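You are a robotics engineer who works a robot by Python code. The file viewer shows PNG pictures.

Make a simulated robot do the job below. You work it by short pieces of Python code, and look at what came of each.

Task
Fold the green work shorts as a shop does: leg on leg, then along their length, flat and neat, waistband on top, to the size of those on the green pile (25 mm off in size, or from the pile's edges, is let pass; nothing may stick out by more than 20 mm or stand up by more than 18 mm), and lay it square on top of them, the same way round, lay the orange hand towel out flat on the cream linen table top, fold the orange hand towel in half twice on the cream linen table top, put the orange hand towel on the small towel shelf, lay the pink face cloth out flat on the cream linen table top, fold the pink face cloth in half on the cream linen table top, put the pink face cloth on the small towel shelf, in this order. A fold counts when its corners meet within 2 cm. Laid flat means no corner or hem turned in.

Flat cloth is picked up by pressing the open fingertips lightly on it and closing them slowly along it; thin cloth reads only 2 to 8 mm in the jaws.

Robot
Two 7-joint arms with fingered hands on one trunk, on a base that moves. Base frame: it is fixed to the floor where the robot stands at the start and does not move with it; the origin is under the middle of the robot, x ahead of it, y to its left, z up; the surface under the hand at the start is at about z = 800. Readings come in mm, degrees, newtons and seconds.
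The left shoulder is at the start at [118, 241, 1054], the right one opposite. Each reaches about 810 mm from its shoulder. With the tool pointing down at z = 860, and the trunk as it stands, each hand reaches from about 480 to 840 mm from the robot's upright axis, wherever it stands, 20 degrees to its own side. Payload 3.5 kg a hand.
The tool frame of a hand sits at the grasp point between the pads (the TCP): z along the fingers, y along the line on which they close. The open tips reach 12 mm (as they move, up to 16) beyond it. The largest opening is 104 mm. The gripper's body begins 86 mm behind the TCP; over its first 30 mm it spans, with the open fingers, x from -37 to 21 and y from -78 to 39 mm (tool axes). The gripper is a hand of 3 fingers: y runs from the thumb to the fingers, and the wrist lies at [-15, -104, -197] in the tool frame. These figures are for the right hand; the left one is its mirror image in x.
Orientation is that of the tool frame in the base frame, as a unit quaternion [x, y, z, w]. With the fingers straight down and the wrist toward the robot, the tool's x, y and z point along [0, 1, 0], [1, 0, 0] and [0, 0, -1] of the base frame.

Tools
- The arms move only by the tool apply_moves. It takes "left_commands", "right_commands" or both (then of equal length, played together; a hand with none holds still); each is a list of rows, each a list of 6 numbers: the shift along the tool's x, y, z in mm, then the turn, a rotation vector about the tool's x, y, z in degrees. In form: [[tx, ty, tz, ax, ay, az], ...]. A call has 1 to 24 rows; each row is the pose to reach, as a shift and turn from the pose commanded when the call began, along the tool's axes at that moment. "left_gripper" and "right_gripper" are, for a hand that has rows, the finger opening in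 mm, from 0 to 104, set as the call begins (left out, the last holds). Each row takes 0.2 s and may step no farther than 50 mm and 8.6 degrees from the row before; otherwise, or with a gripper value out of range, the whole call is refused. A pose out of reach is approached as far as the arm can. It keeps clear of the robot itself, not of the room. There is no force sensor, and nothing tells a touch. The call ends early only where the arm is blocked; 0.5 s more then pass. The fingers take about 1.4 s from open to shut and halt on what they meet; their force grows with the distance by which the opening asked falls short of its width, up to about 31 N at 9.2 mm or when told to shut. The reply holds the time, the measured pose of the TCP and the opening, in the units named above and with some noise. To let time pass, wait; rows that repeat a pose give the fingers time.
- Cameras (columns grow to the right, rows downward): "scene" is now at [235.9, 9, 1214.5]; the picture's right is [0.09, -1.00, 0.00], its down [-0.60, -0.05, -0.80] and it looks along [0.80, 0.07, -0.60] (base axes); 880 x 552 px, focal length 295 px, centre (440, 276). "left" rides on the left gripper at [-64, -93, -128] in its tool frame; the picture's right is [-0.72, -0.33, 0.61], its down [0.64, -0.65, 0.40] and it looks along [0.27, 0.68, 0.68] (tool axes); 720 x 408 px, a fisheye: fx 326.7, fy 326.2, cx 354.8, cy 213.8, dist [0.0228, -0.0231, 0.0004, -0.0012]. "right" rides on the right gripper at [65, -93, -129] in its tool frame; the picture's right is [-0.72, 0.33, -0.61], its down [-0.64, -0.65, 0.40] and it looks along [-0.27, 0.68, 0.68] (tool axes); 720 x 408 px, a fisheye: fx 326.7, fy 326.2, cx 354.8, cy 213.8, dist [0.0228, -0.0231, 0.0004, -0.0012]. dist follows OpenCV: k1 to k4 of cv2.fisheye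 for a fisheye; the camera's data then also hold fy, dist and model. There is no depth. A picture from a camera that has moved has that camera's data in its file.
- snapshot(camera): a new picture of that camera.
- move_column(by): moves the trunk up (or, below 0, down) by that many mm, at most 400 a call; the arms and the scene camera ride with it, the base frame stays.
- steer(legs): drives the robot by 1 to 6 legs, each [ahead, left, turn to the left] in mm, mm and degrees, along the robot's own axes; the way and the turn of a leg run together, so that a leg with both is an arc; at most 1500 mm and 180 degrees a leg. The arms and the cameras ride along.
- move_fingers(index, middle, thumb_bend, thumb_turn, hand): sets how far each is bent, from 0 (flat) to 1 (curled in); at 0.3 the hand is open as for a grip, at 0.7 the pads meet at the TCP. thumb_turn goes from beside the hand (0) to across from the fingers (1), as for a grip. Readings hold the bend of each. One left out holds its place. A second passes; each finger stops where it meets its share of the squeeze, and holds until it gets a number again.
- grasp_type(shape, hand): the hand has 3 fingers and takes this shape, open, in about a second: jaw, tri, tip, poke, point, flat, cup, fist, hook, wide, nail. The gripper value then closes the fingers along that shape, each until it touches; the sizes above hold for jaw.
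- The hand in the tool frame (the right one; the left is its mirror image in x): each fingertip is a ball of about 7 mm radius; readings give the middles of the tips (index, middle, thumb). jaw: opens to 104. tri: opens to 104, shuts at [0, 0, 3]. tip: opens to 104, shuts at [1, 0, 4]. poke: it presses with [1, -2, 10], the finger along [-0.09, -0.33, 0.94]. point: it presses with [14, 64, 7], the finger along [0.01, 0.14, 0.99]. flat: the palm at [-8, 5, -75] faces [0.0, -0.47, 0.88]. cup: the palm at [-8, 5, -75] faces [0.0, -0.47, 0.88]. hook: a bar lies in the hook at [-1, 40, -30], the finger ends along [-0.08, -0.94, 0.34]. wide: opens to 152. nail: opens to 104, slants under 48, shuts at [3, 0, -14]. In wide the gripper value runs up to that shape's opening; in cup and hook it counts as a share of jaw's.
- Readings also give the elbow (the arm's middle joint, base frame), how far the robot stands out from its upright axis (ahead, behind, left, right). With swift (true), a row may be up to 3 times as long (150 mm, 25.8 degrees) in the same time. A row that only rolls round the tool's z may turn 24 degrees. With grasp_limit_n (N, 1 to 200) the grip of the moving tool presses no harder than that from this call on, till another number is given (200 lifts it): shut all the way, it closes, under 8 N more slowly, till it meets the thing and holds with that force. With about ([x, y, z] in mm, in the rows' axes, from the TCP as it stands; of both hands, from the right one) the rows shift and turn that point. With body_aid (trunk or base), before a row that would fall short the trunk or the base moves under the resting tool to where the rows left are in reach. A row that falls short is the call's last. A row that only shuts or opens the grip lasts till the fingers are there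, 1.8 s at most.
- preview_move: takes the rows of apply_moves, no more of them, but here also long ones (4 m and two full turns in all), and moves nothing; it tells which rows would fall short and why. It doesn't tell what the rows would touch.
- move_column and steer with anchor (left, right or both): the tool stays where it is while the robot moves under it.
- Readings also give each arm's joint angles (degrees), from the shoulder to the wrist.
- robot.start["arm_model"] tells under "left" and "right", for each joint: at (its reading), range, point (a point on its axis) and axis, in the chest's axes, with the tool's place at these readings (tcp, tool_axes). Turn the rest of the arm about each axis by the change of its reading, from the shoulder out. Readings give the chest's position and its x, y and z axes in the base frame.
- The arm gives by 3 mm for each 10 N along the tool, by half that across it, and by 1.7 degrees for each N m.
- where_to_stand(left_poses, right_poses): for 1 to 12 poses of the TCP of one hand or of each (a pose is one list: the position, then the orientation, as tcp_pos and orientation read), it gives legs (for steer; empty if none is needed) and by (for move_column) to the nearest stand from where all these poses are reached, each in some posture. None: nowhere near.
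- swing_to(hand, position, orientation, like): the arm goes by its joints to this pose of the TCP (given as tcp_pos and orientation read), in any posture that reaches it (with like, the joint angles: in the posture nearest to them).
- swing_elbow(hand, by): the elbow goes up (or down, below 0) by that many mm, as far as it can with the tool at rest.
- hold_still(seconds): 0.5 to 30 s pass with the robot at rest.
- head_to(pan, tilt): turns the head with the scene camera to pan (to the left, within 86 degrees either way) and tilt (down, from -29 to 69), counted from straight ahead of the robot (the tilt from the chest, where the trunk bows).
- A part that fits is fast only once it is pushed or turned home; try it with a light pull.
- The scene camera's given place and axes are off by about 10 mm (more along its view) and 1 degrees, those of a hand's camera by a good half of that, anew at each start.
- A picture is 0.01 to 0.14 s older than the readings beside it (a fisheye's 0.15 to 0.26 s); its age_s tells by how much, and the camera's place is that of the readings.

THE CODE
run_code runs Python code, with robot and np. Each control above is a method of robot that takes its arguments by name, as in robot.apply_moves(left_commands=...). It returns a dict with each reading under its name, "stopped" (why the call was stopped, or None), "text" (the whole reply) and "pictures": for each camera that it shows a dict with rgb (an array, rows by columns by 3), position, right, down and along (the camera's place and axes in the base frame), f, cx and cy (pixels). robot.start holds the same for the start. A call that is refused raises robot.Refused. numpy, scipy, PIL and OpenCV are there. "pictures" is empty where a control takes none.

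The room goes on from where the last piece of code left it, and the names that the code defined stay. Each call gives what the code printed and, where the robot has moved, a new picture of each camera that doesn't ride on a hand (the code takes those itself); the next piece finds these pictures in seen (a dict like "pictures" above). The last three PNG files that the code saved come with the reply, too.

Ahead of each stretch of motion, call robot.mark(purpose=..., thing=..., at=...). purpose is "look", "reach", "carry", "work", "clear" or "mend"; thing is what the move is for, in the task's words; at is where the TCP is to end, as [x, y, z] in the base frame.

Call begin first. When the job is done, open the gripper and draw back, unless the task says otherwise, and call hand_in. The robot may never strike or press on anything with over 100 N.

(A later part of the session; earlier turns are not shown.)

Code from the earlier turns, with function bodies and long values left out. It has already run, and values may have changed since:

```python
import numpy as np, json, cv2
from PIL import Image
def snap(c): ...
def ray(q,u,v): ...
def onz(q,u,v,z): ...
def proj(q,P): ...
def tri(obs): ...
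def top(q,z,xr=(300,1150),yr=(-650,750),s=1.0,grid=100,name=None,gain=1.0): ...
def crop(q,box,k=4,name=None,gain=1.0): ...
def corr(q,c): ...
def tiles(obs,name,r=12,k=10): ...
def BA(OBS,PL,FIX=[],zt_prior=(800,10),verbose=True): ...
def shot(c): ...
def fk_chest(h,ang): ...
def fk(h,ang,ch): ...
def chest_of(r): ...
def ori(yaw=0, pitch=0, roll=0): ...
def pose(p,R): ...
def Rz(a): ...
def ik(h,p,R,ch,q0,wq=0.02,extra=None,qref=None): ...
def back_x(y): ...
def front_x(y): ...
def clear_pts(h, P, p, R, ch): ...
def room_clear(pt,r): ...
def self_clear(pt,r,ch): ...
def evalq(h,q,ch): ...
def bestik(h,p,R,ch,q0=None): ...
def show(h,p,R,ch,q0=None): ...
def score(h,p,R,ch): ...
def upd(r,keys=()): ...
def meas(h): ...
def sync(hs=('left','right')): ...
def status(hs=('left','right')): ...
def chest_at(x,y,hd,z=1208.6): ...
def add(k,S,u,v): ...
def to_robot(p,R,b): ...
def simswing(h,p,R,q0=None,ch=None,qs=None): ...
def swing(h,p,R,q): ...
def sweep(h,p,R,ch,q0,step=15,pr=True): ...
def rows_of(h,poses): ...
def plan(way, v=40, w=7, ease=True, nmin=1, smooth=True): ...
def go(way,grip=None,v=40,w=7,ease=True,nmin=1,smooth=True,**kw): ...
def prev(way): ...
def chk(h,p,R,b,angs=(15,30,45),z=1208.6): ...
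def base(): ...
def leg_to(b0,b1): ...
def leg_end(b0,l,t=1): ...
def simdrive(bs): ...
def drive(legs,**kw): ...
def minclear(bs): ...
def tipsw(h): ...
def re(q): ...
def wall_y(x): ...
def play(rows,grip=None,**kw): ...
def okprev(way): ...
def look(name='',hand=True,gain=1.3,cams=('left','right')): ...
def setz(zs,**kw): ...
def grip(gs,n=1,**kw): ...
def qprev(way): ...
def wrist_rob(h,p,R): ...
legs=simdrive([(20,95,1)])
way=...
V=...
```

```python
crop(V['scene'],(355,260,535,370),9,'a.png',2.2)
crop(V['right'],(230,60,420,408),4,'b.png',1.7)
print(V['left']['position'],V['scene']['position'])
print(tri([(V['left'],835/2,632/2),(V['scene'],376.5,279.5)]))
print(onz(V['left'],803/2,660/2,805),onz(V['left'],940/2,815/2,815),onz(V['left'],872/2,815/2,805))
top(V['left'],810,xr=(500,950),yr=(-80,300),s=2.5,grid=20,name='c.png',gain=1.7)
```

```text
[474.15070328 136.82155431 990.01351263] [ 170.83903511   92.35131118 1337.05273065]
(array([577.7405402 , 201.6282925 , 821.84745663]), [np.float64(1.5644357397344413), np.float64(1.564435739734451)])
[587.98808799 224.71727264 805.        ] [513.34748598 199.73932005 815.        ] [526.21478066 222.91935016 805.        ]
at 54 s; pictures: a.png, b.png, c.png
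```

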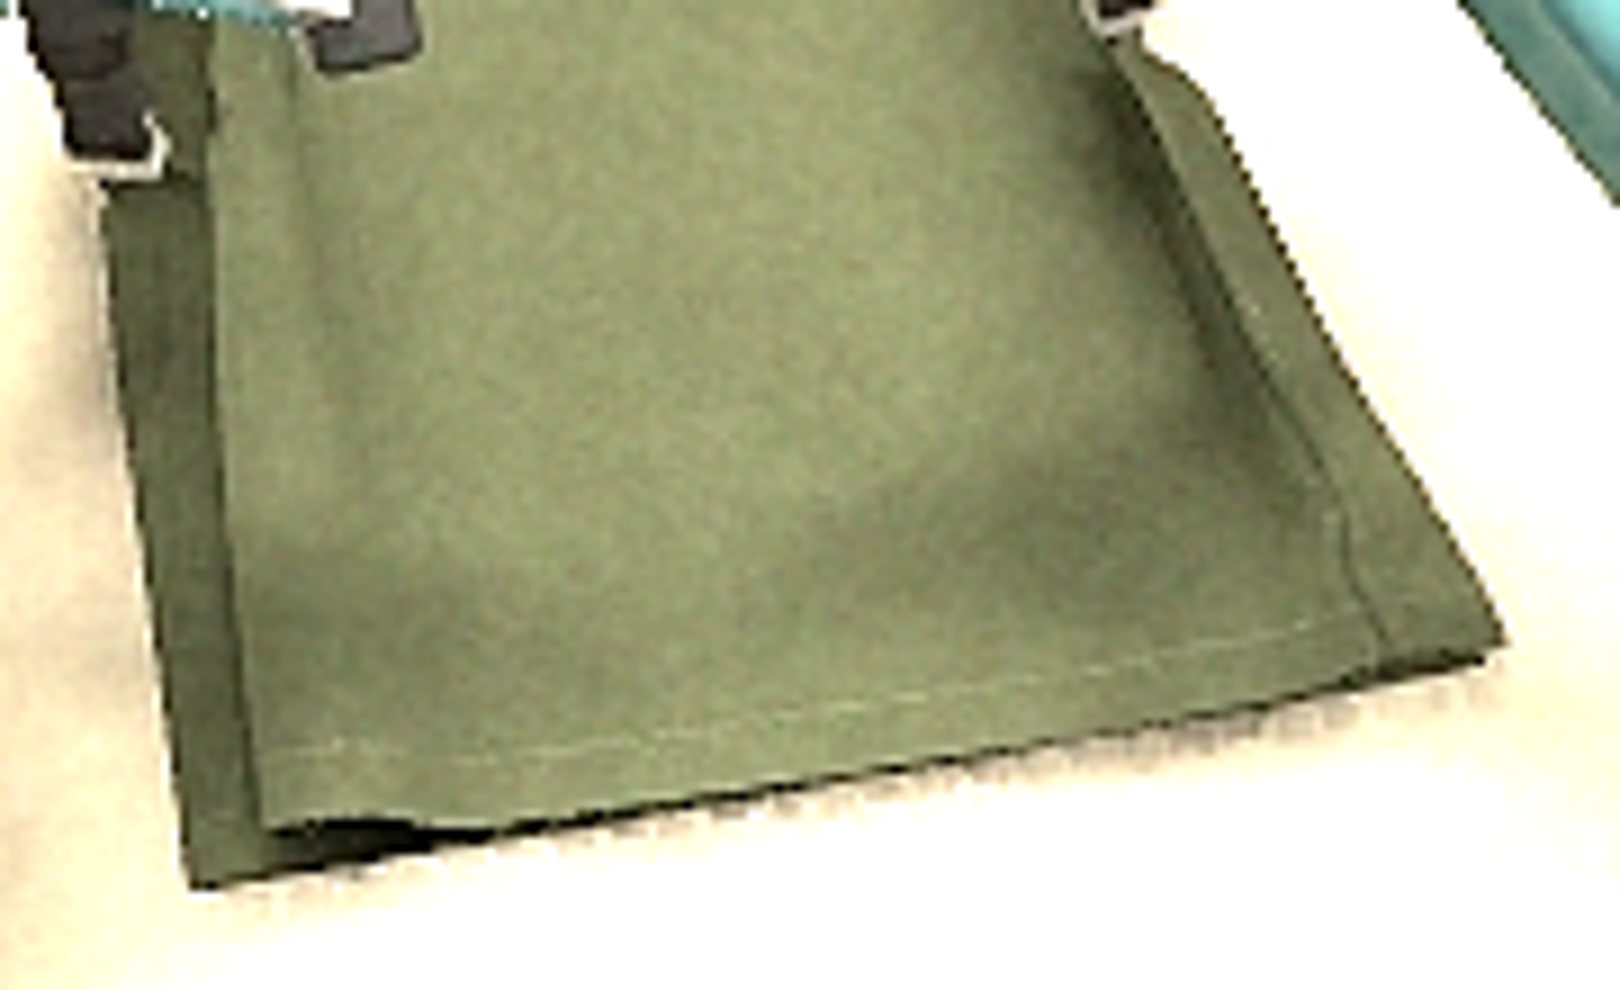

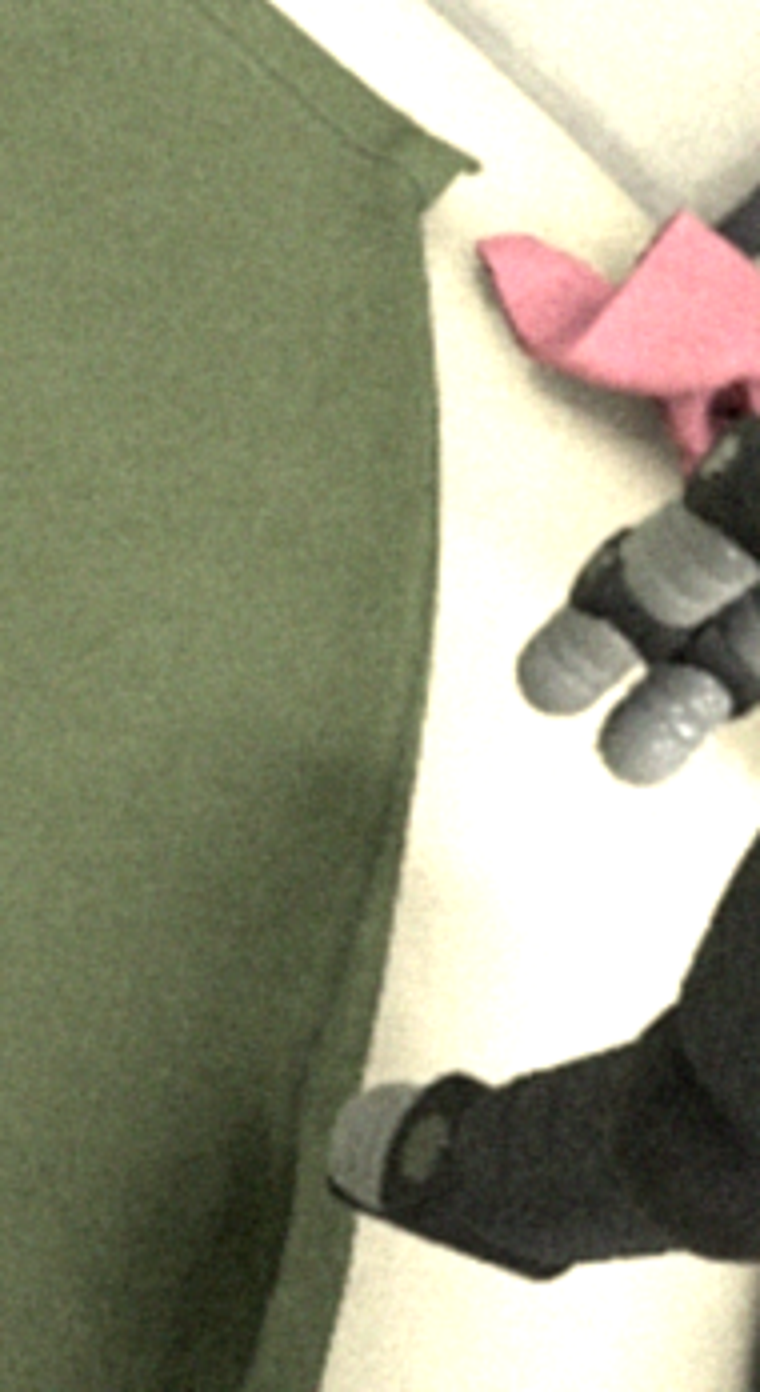

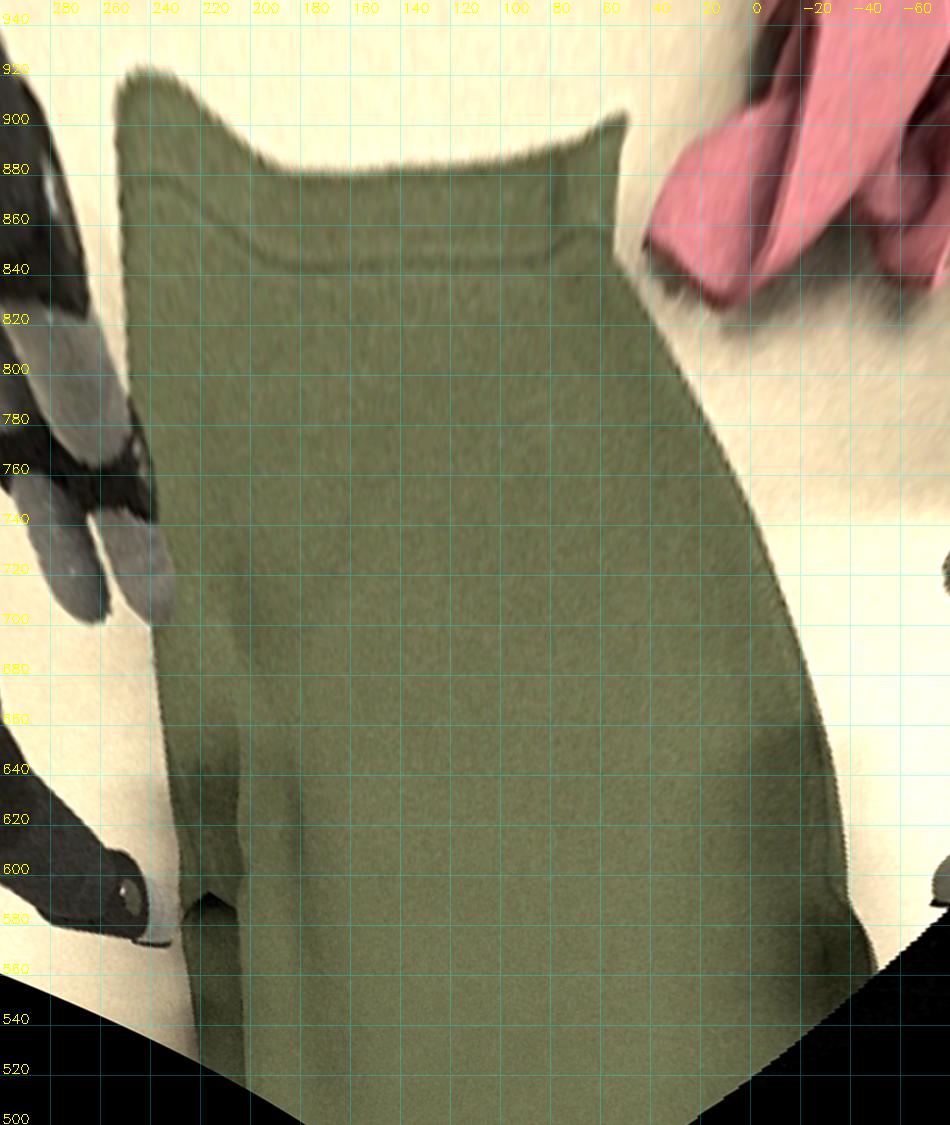

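```python
oL=ori(2,0,0); oR=ori(2,0,0)
way={'left':[([606,197,842],ori(2,2)),([610,195,822],oL),([610,195,814],oL)],'right':[([612,-10,840],ori(2,2)),([615,-8,822],oR),([615,-8,814],oR)]}
if okprev(way):
    go(way,v=15); status(); print(tipsw('left').round(1),tipsw('right').round(1)); V=look()
```

```text
l p [610.7 194.9 816.3] open 61.0 q [ 70  20 -85  78  30 -64  71] elb [339.0, 423.0, 1072.0] dev [ 0.7 -0.1  2.3] 0.3deg
   tips [[-6.0, 36.0, 4.7], [11.1, 36.9, 3.4], [-0.3, -38.1, 3.0]]
r p [615.4  -8.1 815.5] open 59.2 q [ 44  13 -40  81  10 -72  37] elb [283.0, -184.0, 978.0] dev [ 0.4 -0.1  1.5] 0.1deg
   tips [[5.8, 37.5, 3.7], [-11.0, 36.2, 3.5], [0.2, -37.8, 3.0]]
t 55.4 base [16.1, 100.0, 0.7] chest [63.0, 100.7, 1207.9] head [-7.9, 52.1]
[[646.9 190.1 811.6]
 [647.2 207.3 813. ]
 [572.6 193.3 813.2]] [[652.7  -1.  811.9]
 [652.  -17.9 812. ]
 [577.6  -9.2 812.4]]
at 55 s; pictures: scene, hands.png
```

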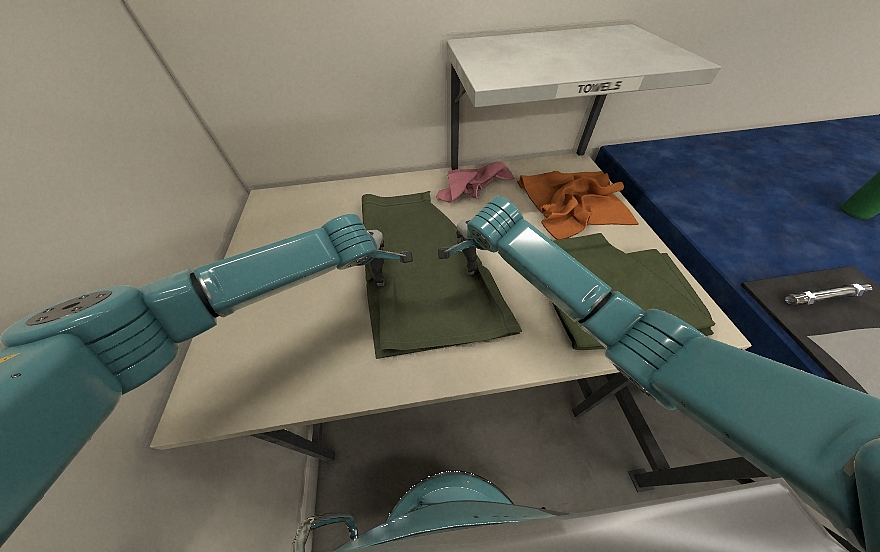

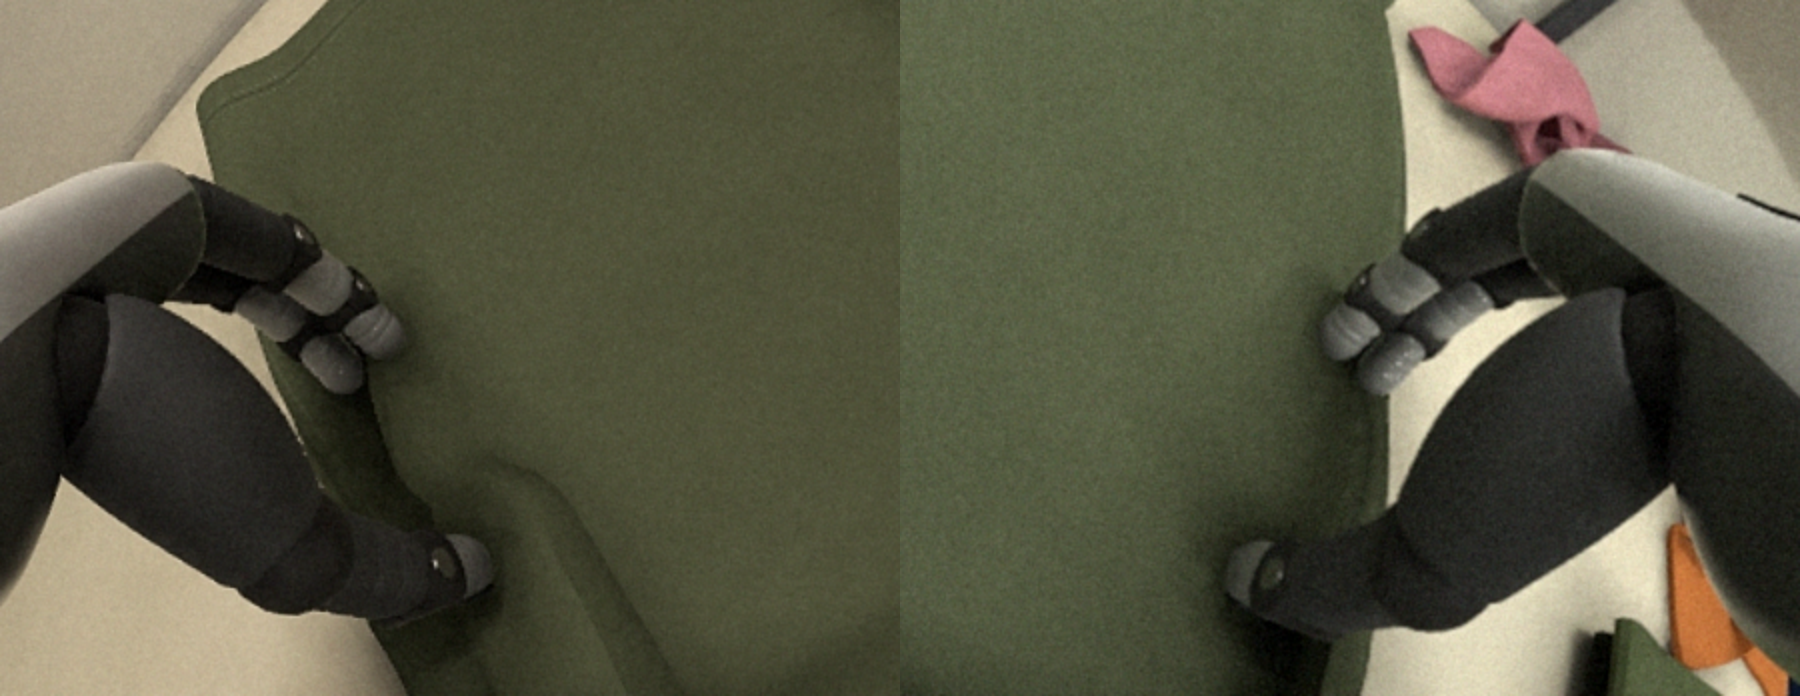

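```python
setz({'left':812.5,'right':812},grip={'left':48,'right':48})
grip({'left':36,'right':36}); grip({'left':24,'right':24}); status(); V=look()
top(V['scene'],806,name='a.png',gain=1.5,yr=(-150,350),xr=(330,1000),s=1.5,grid=50)
```

```text
l p [610.2 194.6 815.1] open 25.5 q [ 70  20 -85  78  30 -64  71] elb [339.0, 422.0, 1071.0] dev [ 0.2 -0.4  2.6] 0.2deg
   tips [[-7.0, 19.0, 3.8], [11.4, 19.5, 4.1], [-0.2, -21.3, 2.2]]
r p [615.8  -7.8 815.2] open 24.5 q [ 44  13 -40  80  10 -72  37] elb [283.0, -184.0, 978.0] dev [0.8 0.2 3.2] 0.2deg
   tips [[6.0, 19.6, 3.4], [-11.3, 18.5, 3.2], [-0.7, -20.2, 2.6]]
t 58.0 base [16.1, 100.0, 0.7] chest [62.7, 100.8, 1207.8] head [-7.9, 52.1]
at 58 s; pictures: scene, hands.png, a.png
```

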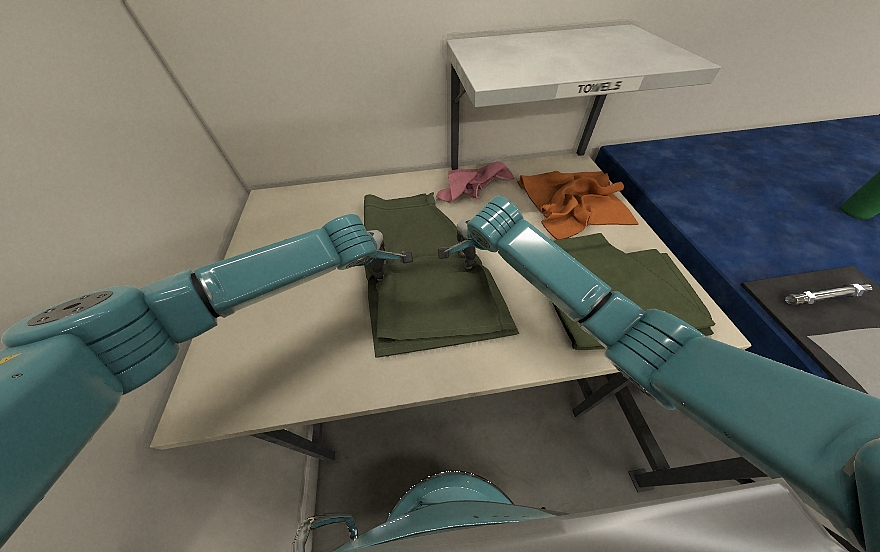

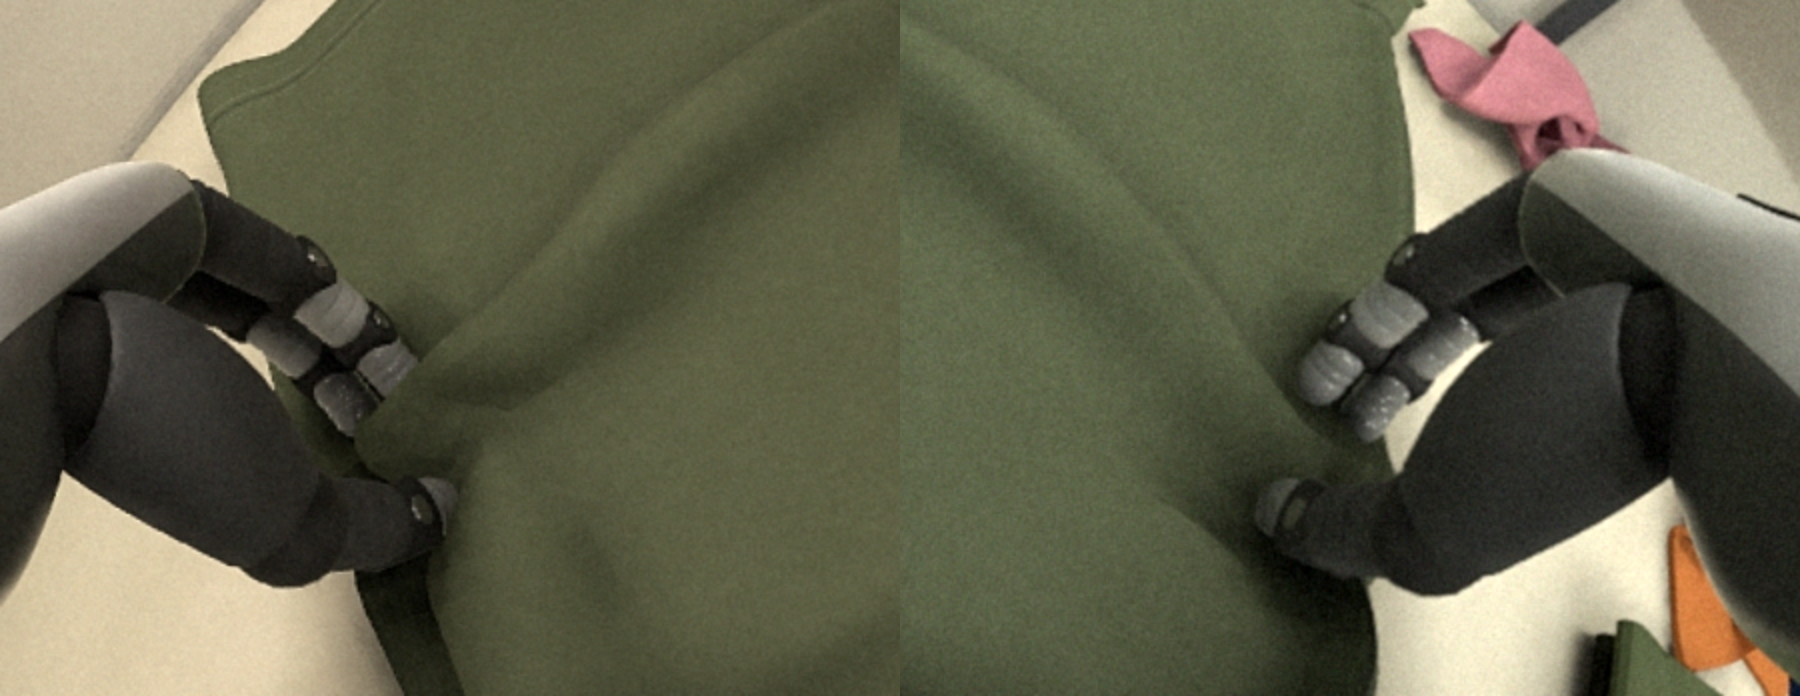

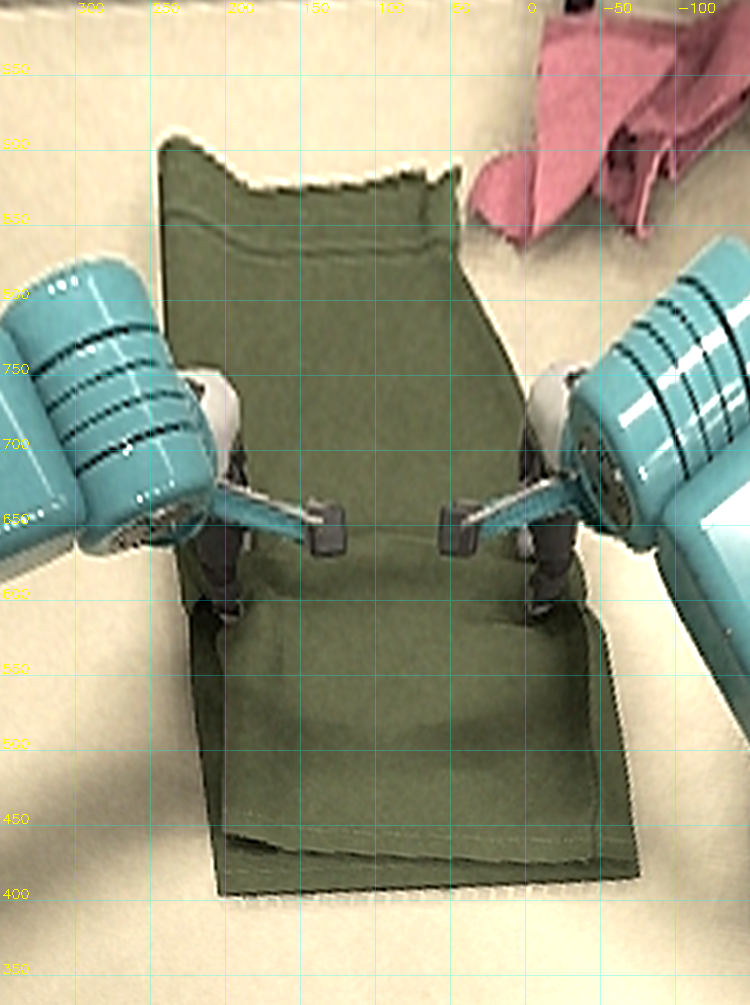

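```python
robot.mark(purpose='mend',thing='green work shorts, fold line',at=[610,195,850])
grip({'left':44,'right':44}); grip({'left':62,'right':61}); V=look()
top(V['scene'],806,name='a.png',gain=1.5,yr=(-150,350),xr=(330,1000),s=1.5,grid=50)
```

```text
at 61 s; pictures: scene, hands.png, a.png
```

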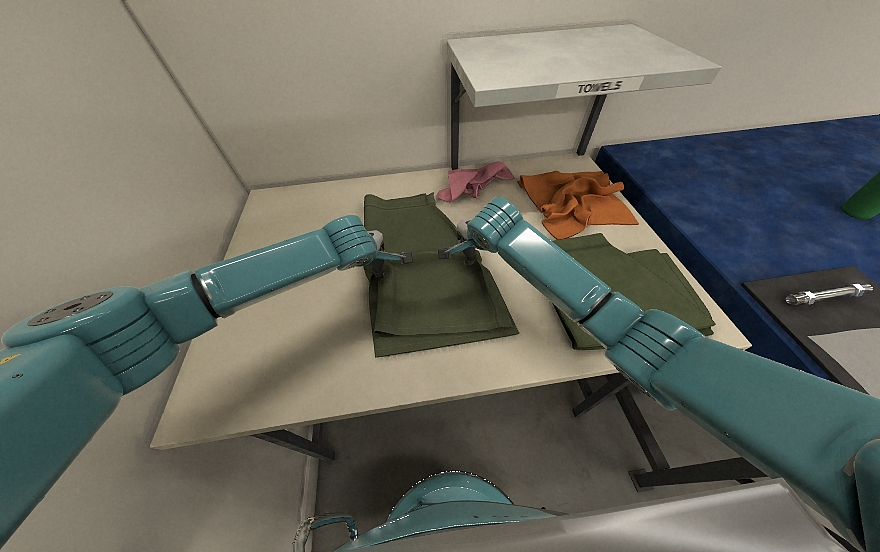

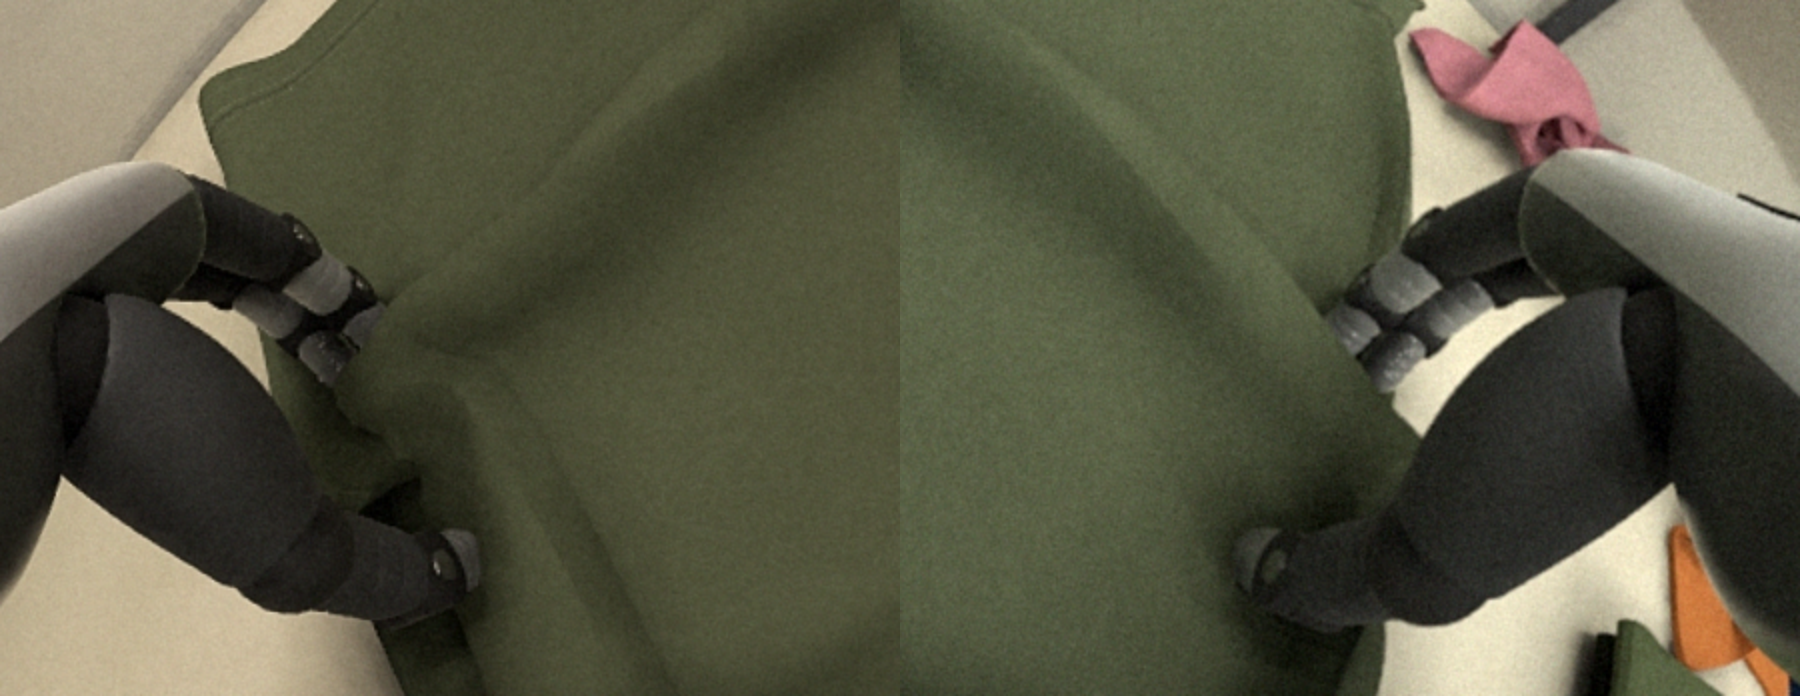

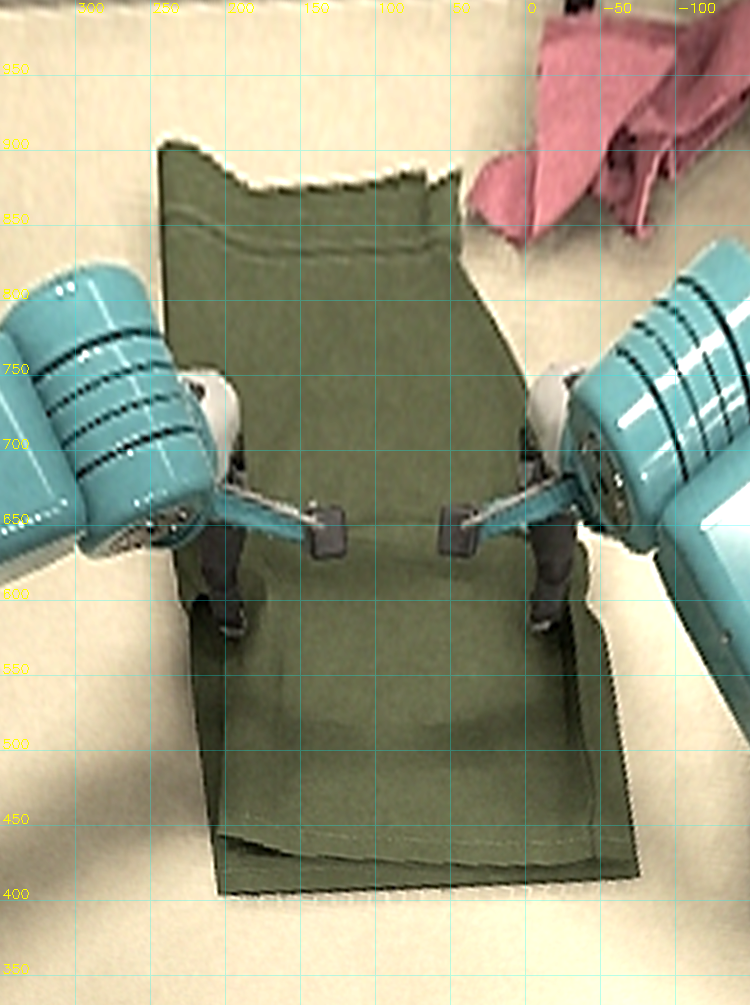

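```python
robot.mark(purpose='mend',thing='green work shorts, top leg hem',at=[440,190,815])
way={'left':[([605,197,850],ori(2,3)),([520,200,872],ori(0,4)),([440,205,860],ori(0,3))],'right':[([610,-10,850],ori(2,3)),([520,-35,872],ori(2,4)),([435,-55,860],ori(2,3))]}
if okprev(way):
    go(way,grip={'left':62,'right':61},v=35); status(); V=look(gain=1.7)
    top(V['scene'],806,name='a.png',gain=1.6,yr=(-150,350),xr=(330,1000),s=1.5,grid=50)
    a=top(V['left'],808,gain=1.8,yr=(-100,260),xr=(380,700),s=2.5,grid=20); b=top(V['right'],808,gain=1.6,yr=(-120,240),xr=(380,700),s=2.5,grid=20); Image.fromarray(np.hstack([a,b])).save('b.png')
```

```text
l p [440.3 205.4 859.9] open 61.5 q [ 64  36 -88 126  17 -90  88] elb [295.0, 498.0, 1062.0] dev [ 0.3  0.4 -0.1] 0.1deg
   tips [[-5.7, 38.0, 4.5], [10.2, 37.9, 4.4], [-0.4, -39.0, 2.5]]
r p [434.4 -55.1 860.5] open 59.8 q [ 18  32 -38 132   4 -90  47] elb [163.0, -282.0, 950.0] dev [-0.6 -0.1  0.5] 0.1deg
   tips [[6.1, 37.4, 4.2], [-10.6, 37.3, 3.0], [-0.2, -38.5, 3.1]]
t 63.5 base [16.1, 100.0, 0.7] chest [63.4, 100.8, 1208.6] head [-7.9, 52.1]
at 64 s; pictures: scene, hands.png, a.png, b.png
```

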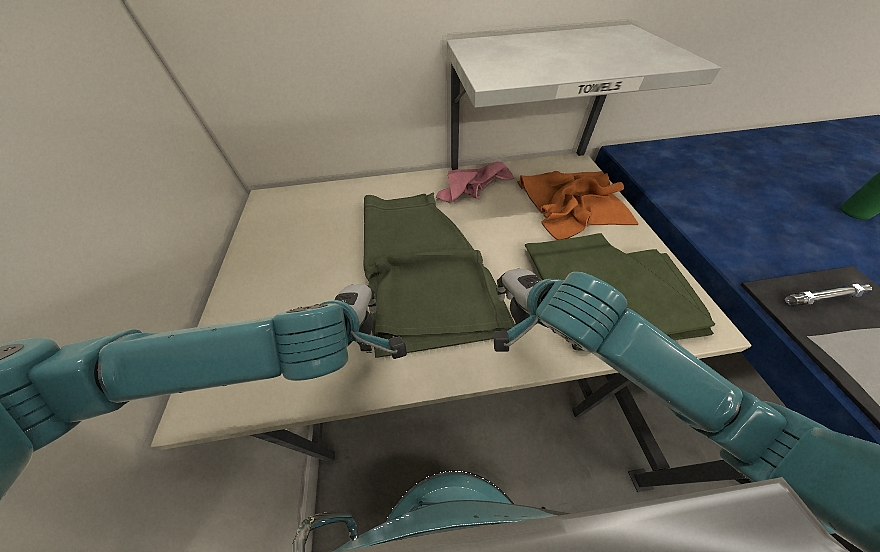

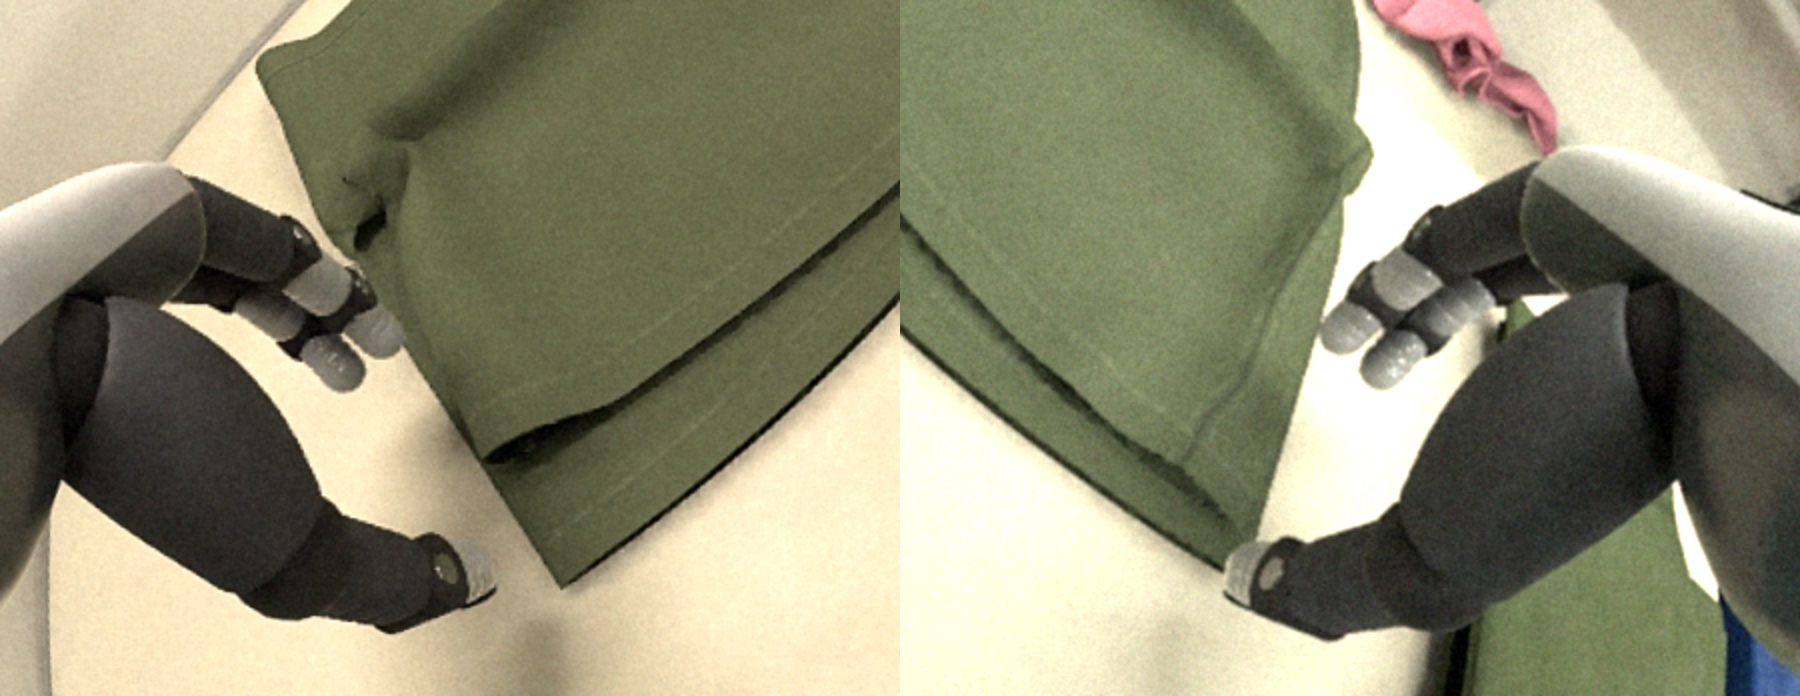

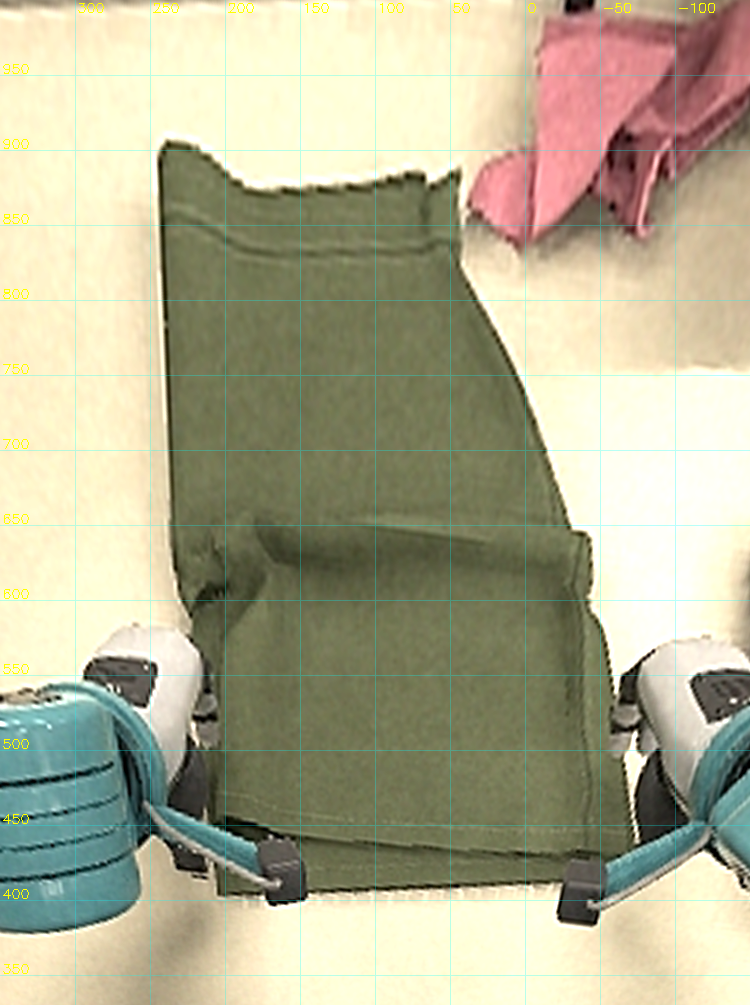

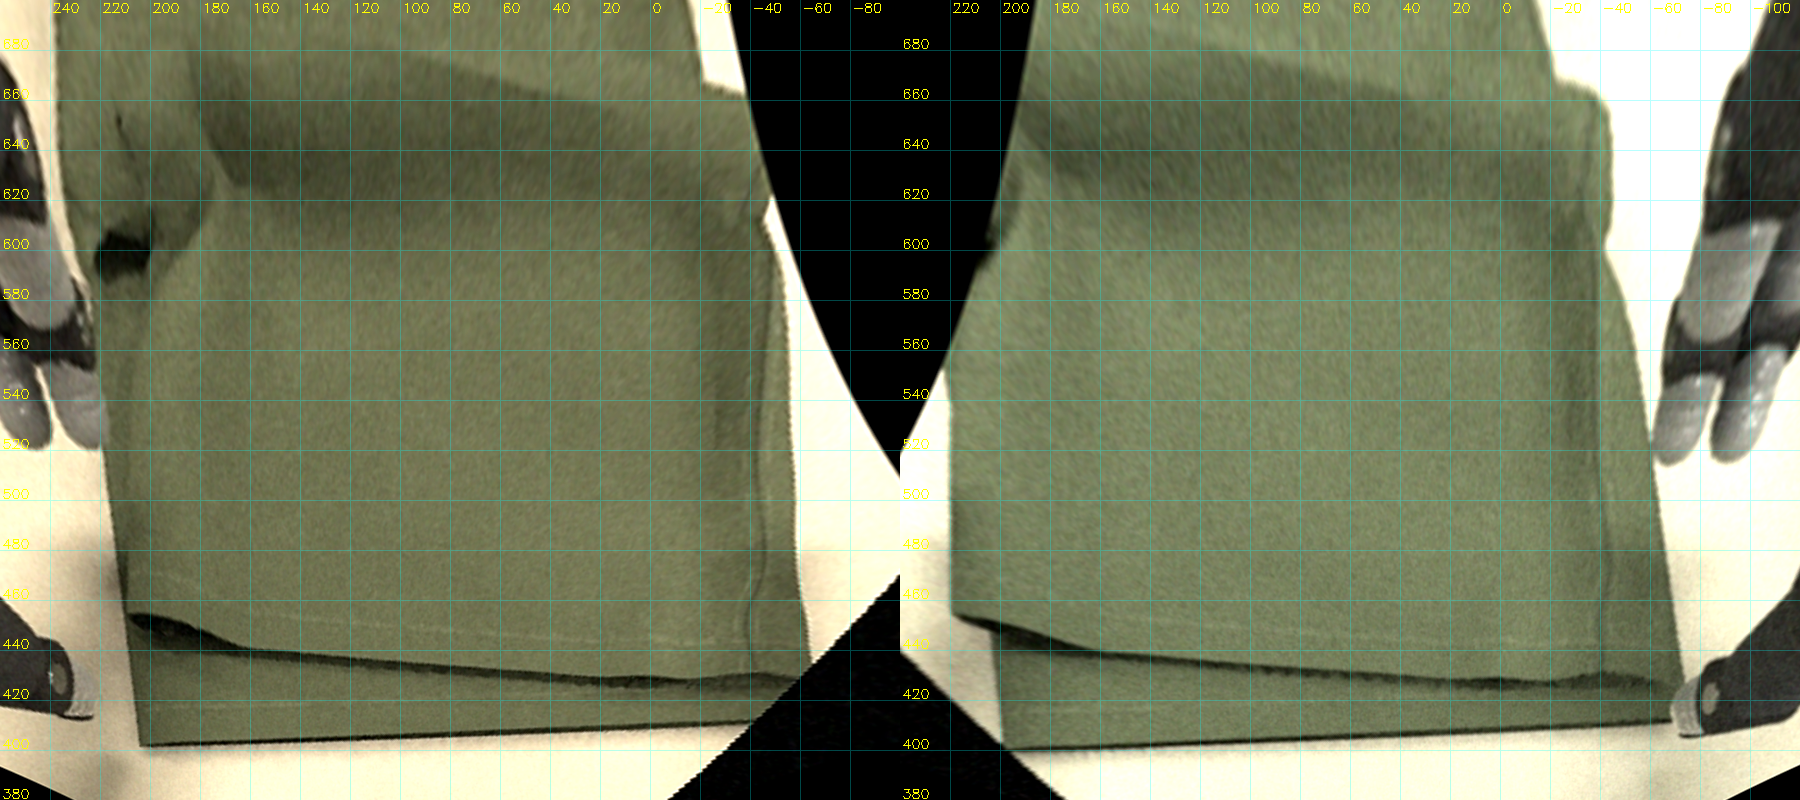

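```python
oL=ori(0,-8); oR=ori(2,-8)
way={'left':[([447,180,840],oL),([448,172,819],oL)],'right':[([430,-20,840],oR),([430,-8,818.5],oR)]}
if okprev(way):
    go(way,v=15); status(); print(tipsw('left').round(1),tipsw('right').round(1))
    go({'left':[([413,171,819],oL)],'right':[([417,-12,818.5],oR)]},v=8); status(); V=look(gain=1.7)
    top(V['scene'],806,name='a.png',gain=1.6,yr=(-150,350),xr=(330,1000),s=1.5,grid=50)
```

```text
l p [448.4 171.2 820.7] open 61.2 q [ 63  28 -87 111  28 -86  84] elb [311.0, 459.0, 1050.0] dev [ 0.4 -0.8  1.7] 0.4deg
   tips [[-5.7, 38.0, 4.5], [11.1, 36.1, 3.5], [-0.4, -39.0, 2.5]]
r p [430.5  -8.3 819.8] open 59.5 q [ 23  22 -42 120   6 -95  46] elb [188.0, -231.0, 935.0] dev [ 0.5 -0.3  1.3] 0.3deg
   tips [[4.9, 36.6, 4.4], [-10.6, 37.3, 3.0], [-0.2, -38.5, 3.1]]
t 65.2 base [16.1, 100.0, 0.7] chest [63.0, 100.5, 1208.4] head [-7.9, 52.1]
[[485.5 165.5 811.2]
 [483.7 182.3 812.4]
 [409.4 170.8 823.4]] [[466.   -2.2 810.5]
 [467.4 -17.7 811.8]
 [392.   -9.8 821.9]]
l p [414.  171.  820.2] open 61.8 q [ 62  28 -89 118  26 -90  88] elb [305.0, 463.0, 1044.0] dev [1.  0.  1.2] 0.4deg
   tips [[-5.7, 38.0, 4.5], [10.7, 36.4, 3.3], [-0.4, -39.0, 2.5]]
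r p [418.7 -10.8 820.5] open 62.2 q [ 21  23 -42 123   6 -96  47] elb [179.0, -237.0, 934.0] dev [1.7 1.2 2. ] 0.6deg
   tips [[6.8, 39.3, 5.3], [-11.0, 38.0, 3.8], [-0.2, -38.5, 3.1]]
t 66.9 base [16.1, 100.0, 0.7] chest [63.4, 100.8, 1208.3] head [-7.9, 52.1]
at 67 s; pictures: scene, hands.png, a.png
```

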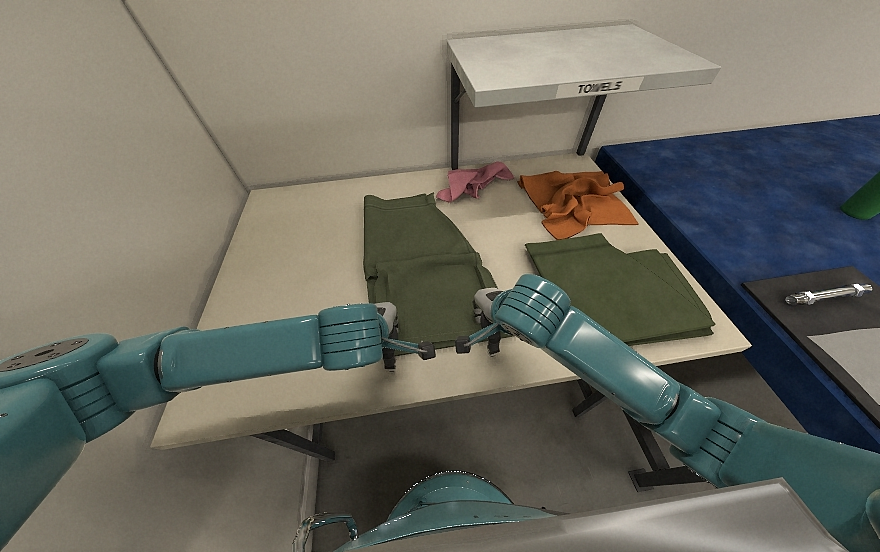

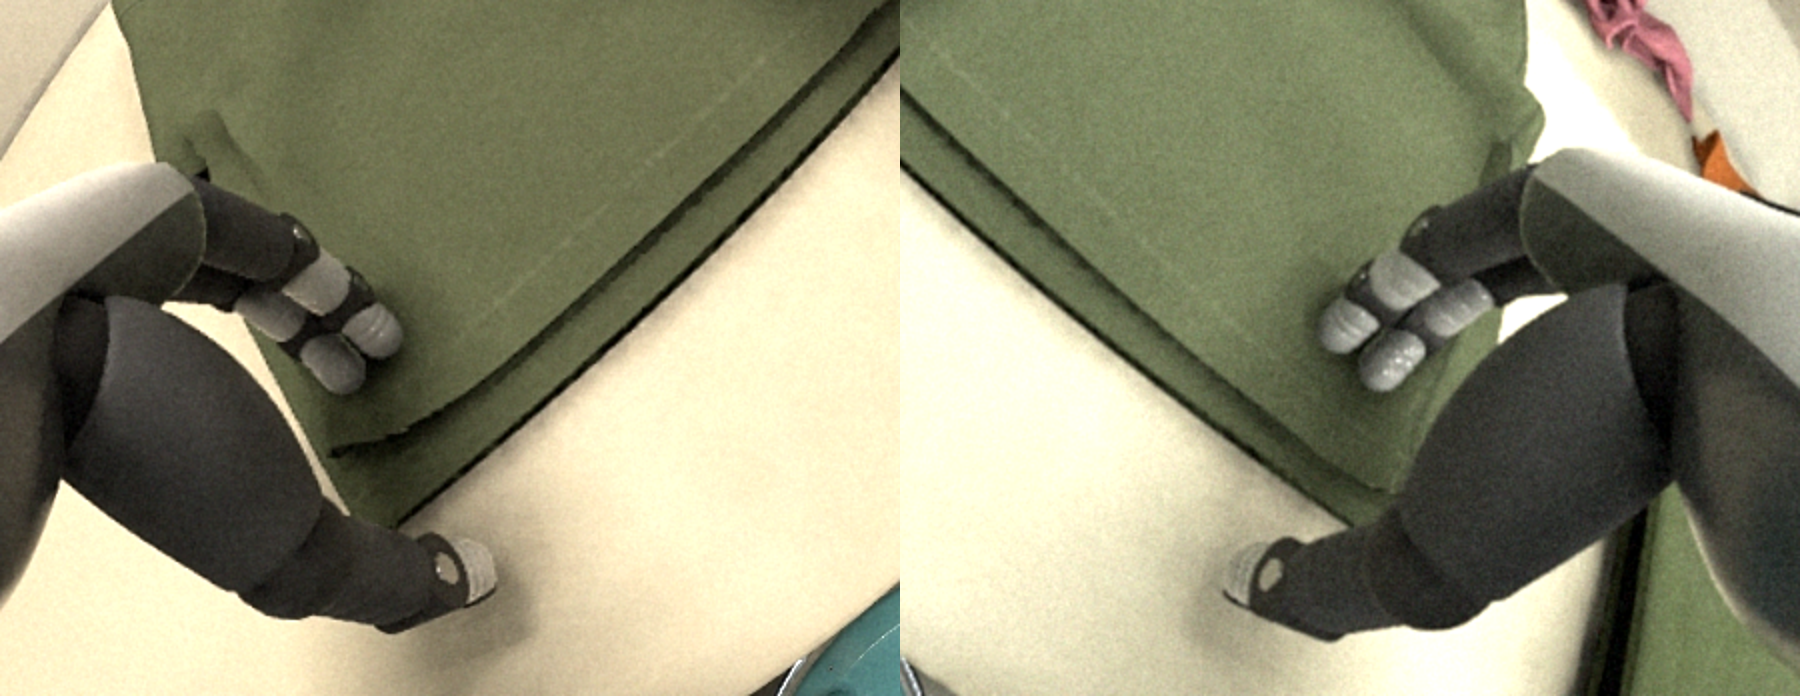

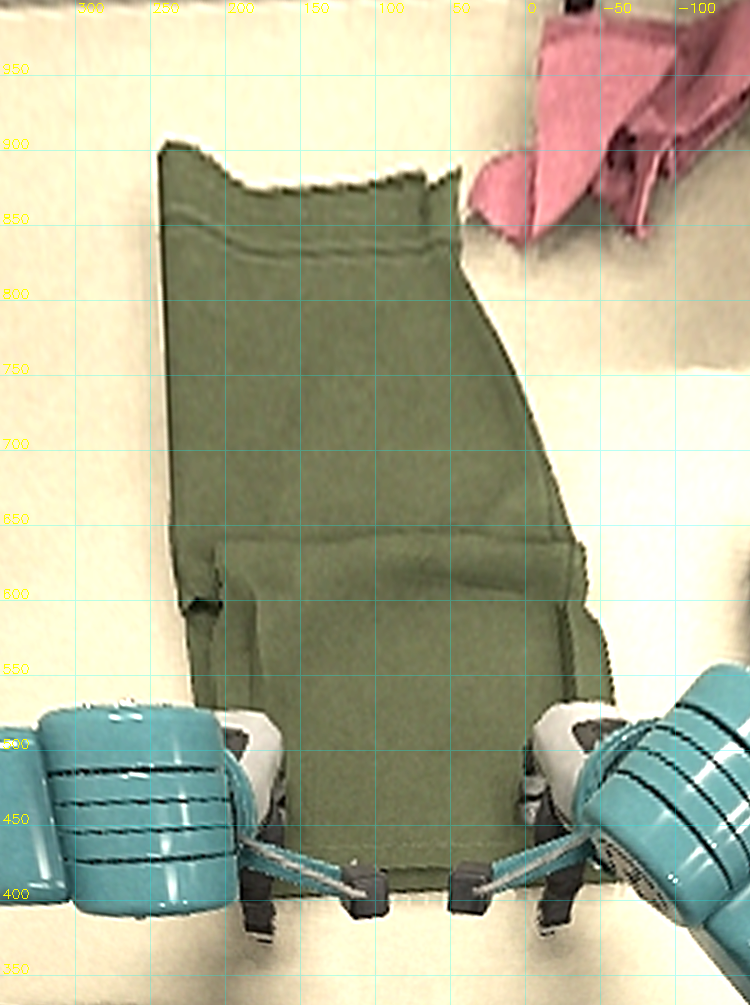

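```python
go({'left':[([392,171,818],oL)],'right':[([398,-14,818],oR)]},v=7); status(); V=look(gain=1.7)
top(V['scene'],806,name='a.png',gain=1.6,yr=(-150,350),xr=(330,1000),s=1.5,grid=50)
```

```text
l p [393.6 171.1 820. ] open 61.8 q [ 60  29 -90 122  23 -92  90] elb [299.0, 465.0, 1038.0] dev [1.6 0.1 2. ] 0.6deg
   tips [[-5.4, 37.6, 3.9], [10.6, 39.0, 3.9], [-0.4, -39.0, 2.5]]
r p [399.9 -12.9 820.1] open 61.8 q [ 19  24 -43 126   4 -96  48] elb [166.0, -242.0, 932.0] dev [1.9 1.1 2.1] 0.6deg
   tips [[5.8, 38.6, 3.2], [-11.0, 38.0, 3.8], [-0.2, -38.5, 3.1]]
t 68.6 base [16.1, 100.0, 0.7] chest [63.4, 100.8, 1208.3] head [-7.9, 52.1]
at 69 s; pictures: scene, hands.png, a.png
```

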